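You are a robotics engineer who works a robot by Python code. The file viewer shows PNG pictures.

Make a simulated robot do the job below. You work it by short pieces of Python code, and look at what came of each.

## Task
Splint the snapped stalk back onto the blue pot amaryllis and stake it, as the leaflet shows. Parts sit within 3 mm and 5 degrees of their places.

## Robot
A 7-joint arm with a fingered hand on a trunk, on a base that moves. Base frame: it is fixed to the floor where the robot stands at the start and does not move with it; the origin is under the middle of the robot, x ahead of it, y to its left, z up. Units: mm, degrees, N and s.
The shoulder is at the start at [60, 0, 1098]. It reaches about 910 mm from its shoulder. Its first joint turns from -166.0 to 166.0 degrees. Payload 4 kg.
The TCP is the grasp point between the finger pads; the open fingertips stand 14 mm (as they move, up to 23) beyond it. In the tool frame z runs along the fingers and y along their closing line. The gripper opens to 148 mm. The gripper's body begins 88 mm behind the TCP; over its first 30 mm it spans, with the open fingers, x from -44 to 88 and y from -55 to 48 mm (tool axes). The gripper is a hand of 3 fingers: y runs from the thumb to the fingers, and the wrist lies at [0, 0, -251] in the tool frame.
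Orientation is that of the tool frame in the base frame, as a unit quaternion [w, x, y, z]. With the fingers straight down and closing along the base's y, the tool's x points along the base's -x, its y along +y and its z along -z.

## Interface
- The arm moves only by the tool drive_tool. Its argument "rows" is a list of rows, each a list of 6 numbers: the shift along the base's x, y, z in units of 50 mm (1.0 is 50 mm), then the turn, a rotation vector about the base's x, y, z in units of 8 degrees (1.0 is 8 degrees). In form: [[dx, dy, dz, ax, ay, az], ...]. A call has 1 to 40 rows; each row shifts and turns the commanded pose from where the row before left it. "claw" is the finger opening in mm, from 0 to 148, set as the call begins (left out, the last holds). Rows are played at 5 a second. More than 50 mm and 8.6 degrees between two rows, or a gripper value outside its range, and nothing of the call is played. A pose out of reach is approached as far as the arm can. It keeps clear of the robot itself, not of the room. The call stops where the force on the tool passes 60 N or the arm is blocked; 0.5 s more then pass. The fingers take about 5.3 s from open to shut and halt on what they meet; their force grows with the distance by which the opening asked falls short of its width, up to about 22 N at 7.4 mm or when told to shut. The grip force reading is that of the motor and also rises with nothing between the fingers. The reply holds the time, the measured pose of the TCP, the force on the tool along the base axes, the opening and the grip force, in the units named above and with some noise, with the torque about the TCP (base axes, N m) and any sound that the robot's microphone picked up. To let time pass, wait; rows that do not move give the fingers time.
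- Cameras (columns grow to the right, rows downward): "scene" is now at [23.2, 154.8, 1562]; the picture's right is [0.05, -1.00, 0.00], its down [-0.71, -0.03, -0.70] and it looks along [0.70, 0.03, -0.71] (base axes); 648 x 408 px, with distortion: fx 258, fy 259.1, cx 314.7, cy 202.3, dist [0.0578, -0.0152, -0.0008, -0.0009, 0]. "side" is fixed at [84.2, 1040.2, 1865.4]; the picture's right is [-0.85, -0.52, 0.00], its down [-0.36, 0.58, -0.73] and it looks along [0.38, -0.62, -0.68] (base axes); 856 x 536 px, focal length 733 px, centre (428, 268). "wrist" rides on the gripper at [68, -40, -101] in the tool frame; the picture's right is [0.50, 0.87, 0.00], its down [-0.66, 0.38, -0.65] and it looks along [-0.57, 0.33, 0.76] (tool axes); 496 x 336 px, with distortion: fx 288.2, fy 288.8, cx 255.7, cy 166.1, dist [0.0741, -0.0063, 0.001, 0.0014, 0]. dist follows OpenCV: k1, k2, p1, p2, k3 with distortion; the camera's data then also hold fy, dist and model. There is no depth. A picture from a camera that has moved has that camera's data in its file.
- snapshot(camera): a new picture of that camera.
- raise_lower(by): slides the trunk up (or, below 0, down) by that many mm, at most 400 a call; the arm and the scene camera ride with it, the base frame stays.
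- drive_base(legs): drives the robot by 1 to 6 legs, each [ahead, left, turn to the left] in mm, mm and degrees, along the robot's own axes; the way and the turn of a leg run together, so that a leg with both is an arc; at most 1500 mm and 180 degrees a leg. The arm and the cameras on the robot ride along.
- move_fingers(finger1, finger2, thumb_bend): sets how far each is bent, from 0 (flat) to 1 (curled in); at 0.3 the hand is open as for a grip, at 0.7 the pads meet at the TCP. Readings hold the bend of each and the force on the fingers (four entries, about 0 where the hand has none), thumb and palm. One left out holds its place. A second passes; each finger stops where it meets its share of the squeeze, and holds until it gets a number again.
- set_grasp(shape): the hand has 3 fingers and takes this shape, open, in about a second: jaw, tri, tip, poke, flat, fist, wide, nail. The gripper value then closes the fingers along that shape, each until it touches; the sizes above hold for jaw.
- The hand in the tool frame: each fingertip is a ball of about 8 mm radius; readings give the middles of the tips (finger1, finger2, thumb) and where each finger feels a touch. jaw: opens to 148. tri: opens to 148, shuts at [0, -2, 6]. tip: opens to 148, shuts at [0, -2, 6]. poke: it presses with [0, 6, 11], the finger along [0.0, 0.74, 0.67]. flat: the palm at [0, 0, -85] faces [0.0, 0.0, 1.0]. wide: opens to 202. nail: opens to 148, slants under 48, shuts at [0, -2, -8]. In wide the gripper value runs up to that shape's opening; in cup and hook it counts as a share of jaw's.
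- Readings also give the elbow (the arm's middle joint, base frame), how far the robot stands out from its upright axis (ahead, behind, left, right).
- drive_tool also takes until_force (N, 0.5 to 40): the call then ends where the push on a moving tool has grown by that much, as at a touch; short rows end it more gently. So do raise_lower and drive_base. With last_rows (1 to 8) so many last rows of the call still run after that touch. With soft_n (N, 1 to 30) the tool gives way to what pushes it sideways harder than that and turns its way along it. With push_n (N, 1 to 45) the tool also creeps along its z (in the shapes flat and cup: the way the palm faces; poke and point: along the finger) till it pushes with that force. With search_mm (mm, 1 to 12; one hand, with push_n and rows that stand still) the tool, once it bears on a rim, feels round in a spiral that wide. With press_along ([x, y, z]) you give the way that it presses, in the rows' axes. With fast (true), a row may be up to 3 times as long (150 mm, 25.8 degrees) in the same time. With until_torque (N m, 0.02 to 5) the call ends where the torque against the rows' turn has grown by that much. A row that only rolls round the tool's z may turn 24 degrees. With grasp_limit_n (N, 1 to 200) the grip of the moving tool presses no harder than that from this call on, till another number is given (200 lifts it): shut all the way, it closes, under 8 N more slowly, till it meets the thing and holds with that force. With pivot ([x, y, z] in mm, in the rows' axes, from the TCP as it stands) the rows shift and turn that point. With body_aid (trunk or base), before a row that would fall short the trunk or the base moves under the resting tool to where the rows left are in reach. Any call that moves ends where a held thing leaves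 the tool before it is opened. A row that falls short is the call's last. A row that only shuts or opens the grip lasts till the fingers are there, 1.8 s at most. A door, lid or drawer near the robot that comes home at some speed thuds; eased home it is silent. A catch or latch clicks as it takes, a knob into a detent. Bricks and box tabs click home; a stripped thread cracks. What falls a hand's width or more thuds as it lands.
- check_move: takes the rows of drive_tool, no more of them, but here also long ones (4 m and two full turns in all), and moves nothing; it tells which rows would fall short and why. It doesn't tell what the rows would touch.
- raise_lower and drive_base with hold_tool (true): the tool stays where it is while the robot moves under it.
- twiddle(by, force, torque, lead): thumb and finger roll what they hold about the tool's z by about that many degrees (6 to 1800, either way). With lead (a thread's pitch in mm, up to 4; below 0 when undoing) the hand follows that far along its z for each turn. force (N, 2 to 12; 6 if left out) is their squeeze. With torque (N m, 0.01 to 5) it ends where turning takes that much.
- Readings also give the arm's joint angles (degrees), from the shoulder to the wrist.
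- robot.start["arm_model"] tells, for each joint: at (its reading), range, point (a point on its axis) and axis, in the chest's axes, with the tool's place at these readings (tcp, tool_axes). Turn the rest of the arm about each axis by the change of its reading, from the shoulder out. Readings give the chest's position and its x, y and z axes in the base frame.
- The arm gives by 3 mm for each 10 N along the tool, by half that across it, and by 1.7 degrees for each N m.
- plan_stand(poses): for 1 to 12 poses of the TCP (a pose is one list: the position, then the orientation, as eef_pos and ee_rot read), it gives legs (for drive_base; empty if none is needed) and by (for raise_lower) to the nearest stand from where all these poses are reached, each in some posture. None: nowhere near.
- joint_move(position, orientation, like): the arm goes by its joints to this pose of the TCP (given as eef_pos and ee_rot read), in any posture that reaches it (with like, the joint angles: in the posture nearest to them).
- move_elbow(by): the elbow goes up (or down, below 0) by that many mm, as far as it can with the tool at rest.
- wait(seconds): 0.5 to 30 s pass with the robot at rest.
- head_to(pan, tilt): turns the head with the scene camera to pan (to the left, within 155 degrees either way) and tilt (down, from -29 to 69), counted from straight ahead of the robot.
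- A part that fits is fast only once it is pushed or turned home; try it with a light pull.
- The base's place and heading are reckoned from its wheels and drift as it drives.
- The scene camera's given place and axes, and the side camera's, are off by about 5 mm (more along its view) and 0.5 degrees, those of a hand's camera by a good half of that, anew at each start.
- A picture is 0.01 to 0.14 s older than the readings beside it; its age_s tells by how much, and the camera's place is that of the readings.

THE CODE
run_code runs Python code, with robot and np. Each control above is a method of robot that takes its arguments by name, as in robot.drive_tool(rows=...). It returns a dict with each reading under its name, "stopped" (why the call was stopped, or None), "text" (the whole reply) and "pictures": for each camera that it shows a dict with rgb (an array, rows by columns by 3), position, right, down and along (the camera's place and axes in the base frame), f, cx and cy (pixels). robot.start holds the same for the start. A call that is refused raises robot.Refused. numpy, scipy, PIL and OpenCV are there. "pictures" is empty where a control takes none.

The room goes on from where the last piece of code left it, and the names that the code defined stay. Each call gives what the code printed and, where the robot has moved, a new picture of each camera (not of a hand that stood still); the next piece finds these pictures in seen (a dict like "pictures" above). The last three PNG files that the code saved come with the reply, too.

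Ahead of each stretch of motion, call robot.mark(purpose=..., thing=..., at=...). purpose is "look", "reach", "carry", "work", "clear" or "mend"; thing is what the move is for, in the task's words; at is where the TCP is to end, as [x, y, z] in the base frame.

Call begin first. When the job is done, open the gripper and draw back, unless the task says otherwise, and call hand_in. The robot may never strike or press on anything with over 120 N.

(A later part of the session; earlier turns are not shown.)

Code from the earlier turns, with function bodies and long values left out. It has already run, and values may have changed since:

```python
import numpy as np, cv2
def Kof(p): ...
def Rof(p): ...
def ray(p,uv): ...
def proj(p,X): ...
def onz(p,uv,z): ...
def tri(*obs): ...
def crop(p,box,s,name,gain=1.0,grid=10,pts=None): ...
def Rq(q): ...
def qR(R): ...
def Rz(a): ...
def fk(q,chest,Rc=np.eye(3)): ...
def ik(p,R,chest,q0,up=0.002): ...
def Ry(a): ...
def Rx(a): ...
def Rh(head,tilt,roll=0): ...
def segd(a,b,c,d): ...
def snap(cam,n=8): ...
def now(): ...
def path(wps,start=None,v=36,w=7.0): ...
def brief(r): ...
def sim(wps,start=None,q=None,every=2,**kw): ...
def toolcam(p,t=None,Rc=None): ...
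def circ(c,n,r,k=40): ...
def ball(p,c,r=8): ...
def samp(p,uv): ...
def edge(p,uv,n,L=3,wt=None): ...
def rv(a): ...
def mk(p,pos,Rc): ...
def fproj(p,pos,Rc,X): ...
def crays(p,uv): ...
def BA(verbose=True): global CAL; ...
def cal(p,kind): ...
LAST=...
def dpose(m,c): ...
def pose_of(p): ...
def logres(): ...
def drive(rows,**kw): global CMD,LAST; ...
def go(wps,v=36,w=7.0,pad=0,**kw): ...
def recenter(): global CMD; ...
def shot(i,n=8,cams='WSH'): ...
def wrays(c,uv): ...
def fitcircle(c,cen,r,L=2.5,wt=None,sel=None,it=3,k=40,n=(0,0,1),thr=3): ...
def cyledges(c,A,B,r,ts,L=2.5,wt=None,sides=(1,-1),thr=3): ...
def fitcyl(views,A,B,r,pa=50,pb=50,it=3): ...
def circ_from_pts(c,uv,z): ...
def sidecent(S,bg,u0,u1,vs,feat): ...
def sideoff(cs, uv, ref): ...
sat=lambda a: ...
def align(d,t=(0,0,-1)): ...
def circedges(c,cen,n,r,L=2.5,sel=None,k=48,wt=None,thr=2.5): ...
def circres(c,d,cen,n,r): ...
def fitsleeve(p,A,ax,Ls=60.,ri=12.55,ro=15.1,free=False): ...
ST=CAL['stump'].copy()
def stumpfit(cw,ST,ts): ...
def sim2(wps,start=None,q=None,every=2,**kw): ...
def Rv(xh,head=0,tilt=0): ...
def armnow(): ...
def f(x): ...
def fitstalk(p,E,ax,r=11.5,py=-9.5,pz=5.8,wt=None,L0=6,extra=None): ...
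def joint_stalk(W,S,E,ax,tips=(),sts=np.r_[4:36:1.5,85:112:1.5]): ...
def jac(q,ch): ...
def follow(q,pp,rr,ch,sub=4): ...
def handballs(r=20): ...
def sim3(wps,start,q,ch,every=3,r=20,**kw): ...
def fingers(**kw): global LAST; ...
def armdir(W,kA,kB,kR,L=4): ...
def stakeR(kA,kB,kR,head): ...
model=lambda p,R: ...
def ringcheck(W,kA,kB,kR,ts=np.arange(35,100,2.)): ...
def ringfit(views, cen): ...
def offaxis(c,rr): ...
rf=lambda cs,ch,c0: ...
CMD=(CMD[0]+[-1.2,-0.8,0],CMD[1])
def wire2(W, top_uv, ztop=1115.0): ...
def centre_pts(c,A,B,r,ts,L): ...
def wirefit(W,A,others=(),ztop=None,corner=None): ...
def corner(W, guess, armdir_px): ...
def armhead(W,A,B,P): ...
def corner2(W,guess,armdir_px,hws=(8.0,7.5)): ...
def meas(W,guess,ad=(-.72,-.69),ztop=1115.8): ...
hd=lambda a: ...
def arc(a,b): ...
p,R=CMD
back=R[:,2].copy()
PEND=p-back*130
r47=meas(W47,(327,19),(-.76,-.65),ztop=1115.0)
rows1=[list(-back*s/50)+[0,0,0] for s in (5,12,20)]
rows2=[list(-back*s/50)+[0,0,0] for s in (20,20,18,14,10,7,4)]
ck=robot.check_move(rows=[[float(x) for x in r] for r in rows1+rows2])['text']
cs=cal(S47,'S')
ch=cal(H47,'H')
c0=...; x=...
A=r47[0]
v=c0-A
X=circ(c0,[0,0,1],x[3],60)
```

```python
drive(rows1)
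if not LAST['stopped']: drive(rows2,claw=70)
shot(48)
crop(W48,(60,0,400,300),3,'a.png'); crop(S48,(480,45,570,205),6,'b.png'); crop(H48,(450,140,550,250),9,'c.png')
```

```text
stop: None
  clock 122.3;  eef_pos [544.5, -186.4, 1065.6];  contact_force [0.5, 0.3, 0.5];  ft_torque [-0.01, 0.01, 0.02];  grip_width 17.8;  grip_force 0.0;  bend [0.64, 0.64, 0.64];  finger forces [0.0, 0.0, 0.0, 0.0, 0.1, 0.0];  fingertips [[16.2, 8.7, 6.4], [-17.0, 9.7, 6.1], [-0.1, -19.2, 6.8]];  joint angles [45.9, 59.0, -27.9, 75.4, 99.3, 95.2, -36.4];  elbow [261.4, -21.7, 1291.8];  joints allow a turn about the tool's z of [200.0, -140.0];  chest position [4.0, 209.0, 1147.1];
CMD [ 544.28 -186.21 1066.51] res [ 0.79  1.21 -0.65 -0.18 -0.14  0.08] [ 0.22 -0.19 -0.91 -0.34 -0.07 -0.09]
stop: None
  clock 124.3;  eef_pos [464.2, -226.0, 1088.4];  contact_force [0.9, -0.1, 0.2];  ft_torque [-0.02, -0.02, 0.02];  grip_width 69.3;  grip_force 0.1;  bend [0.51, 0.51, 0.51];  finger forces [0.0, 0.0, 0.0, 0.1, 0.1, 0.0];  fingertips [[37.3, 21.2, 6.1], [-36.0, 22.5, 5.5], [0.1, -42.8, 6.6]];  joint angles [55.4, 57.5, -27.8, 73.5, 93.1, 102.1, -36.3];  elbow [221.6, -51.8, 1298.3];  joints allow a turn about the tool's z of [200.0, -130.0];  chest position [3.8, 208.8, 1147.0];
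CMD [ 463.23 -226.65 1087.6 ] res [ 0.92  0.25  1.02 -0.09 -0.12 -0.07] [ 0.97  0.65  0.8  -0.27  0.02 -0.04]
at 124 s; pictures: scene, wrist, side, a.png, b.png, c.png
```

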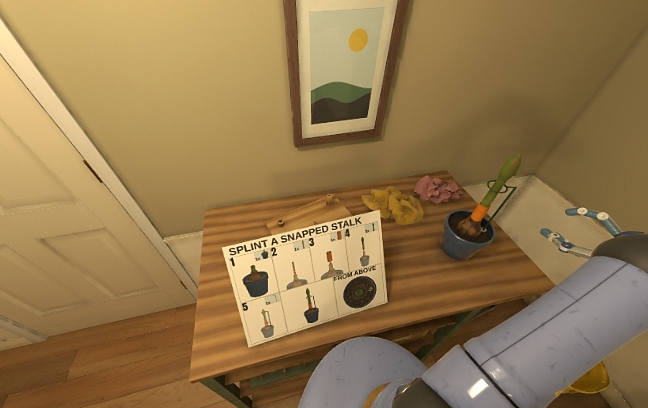

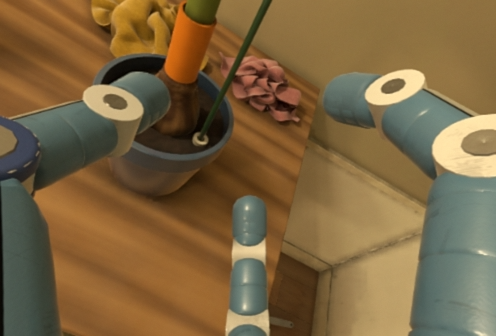

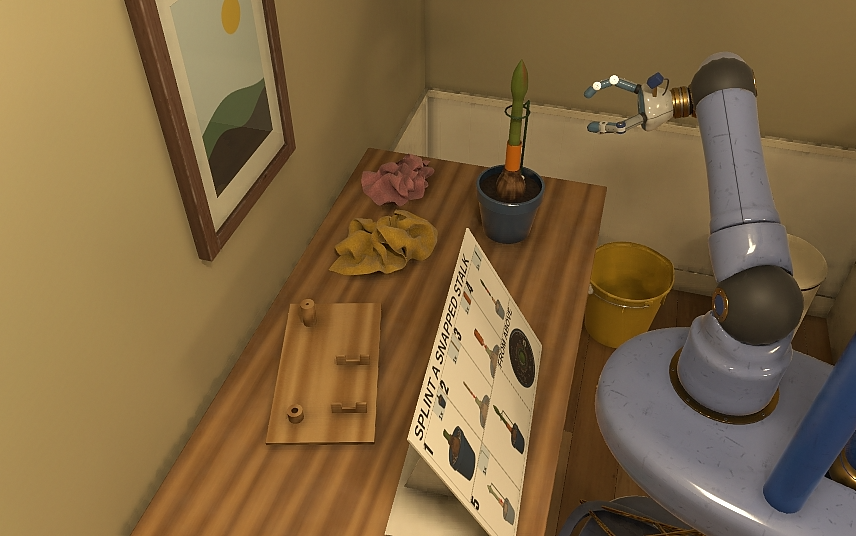

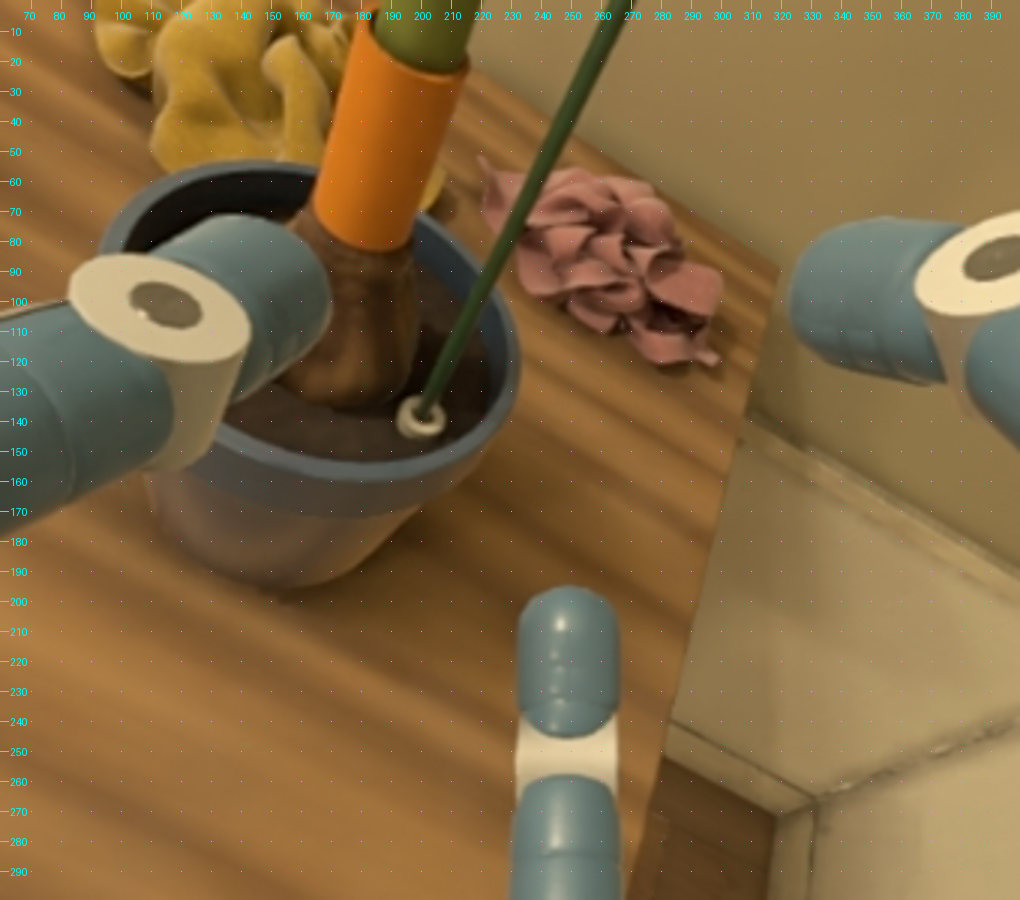

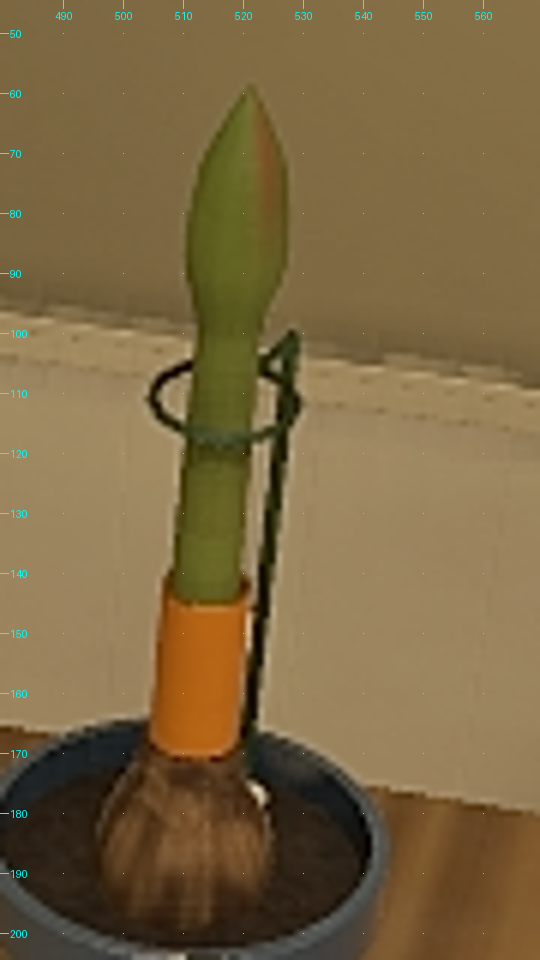

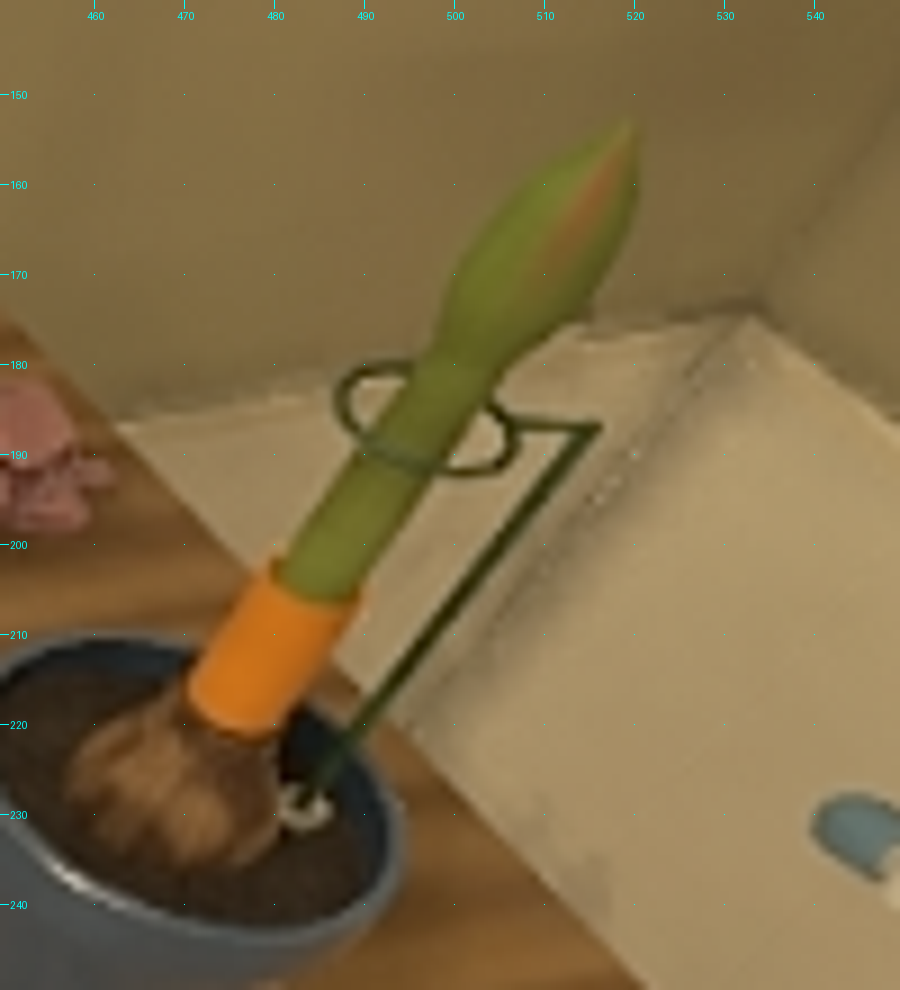

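```python
cs=cal(S48,'S');ch=cal(H48,'H')
c0=np.array([583.5,-118,1115.3])
for i in range(2):
    x,n=rf(cs,ch,c0);c0=x[:3]
print('ring',x,'ring-ST',c0-ST)
print('corner',tri((cs,np.array([528.0,100.6])),(ch,np.array([515.0,187.1]))))
print('tip',tri((cs,np.array([521.3,58.7])),(ch,np.array([519.7,152.6]))))
crop(H48,(215,200,395,355),6,'a.png',grid=0);crop(S48,(400,220,550,536),4,'b.png',grid=0)
```

```text
ring [ 582.96 -118.22 1115.16   23.32] ring-ST [-1.01 -0.34 95.68]
corner (array([ 582.62, -166.45, 1113.54]), [array([0. , 0.3]), array([ 0.1, -0.2])])
tip (array([ 584.73, -118.86, 1224.09]), [array([0. , 0.1]), array([ 0.1, -0.1])])
at 124 s; pictures: a.png, b.png
```

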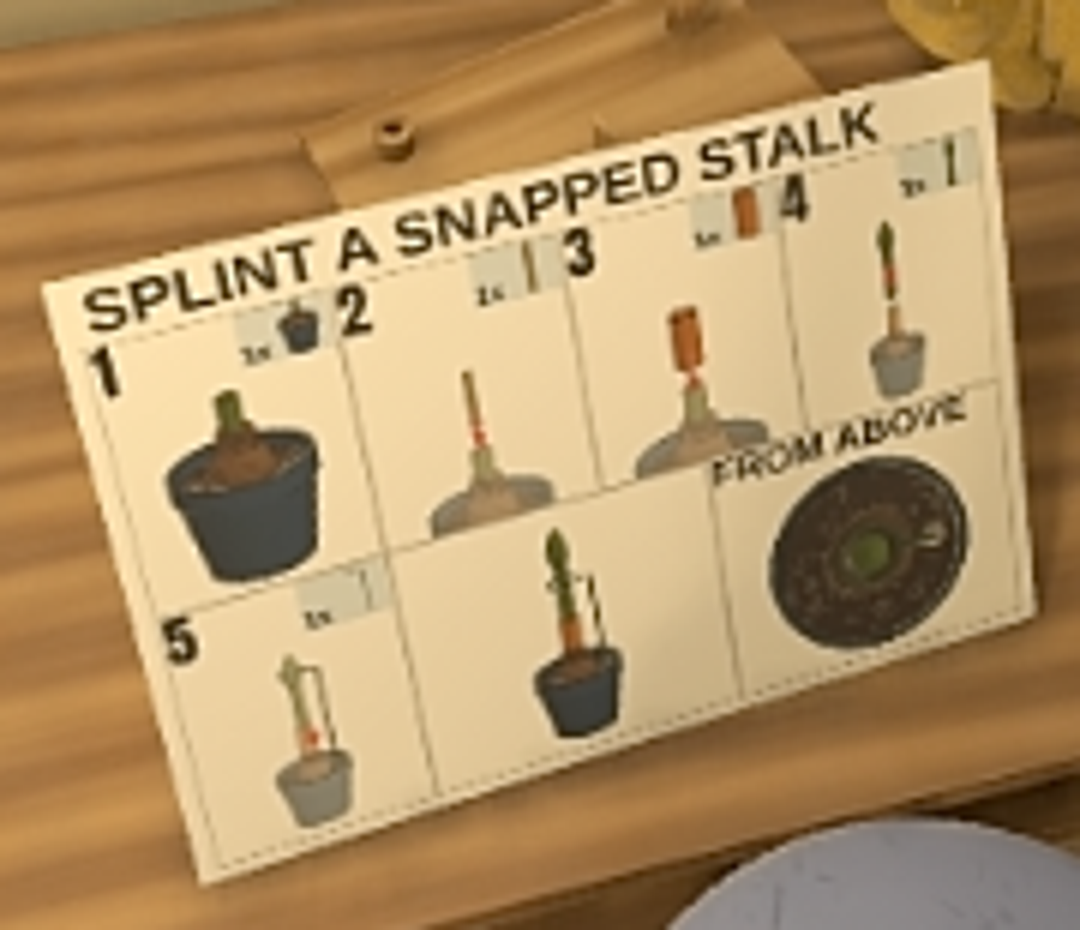

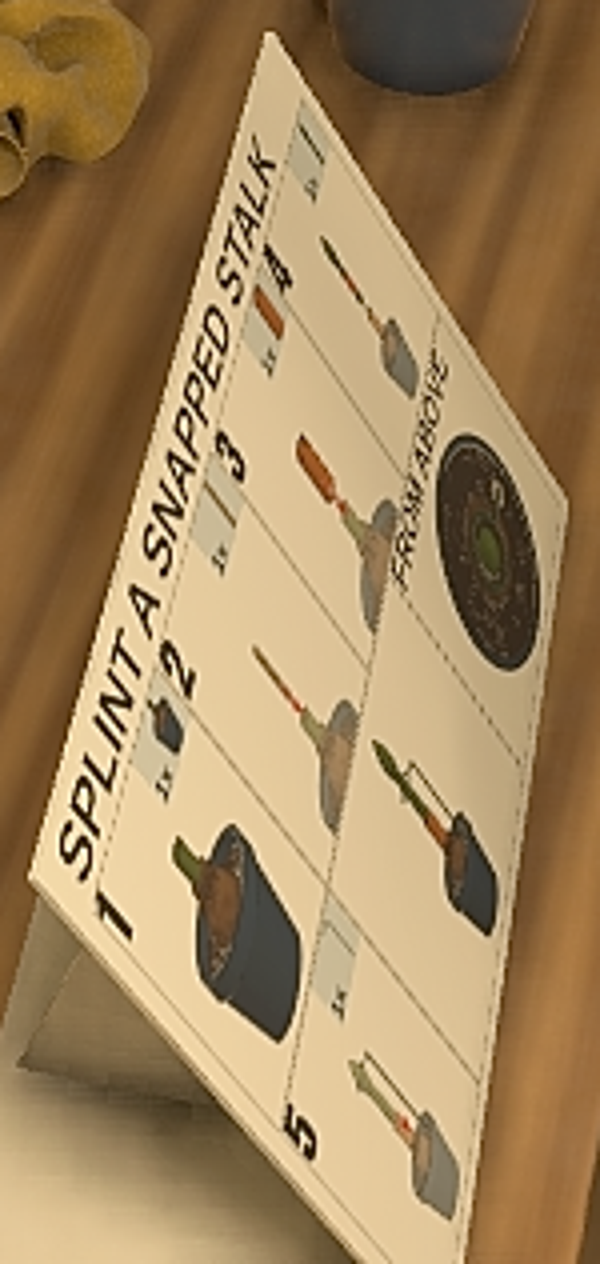

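Request:
hand_in()

```text
Handed in.
```

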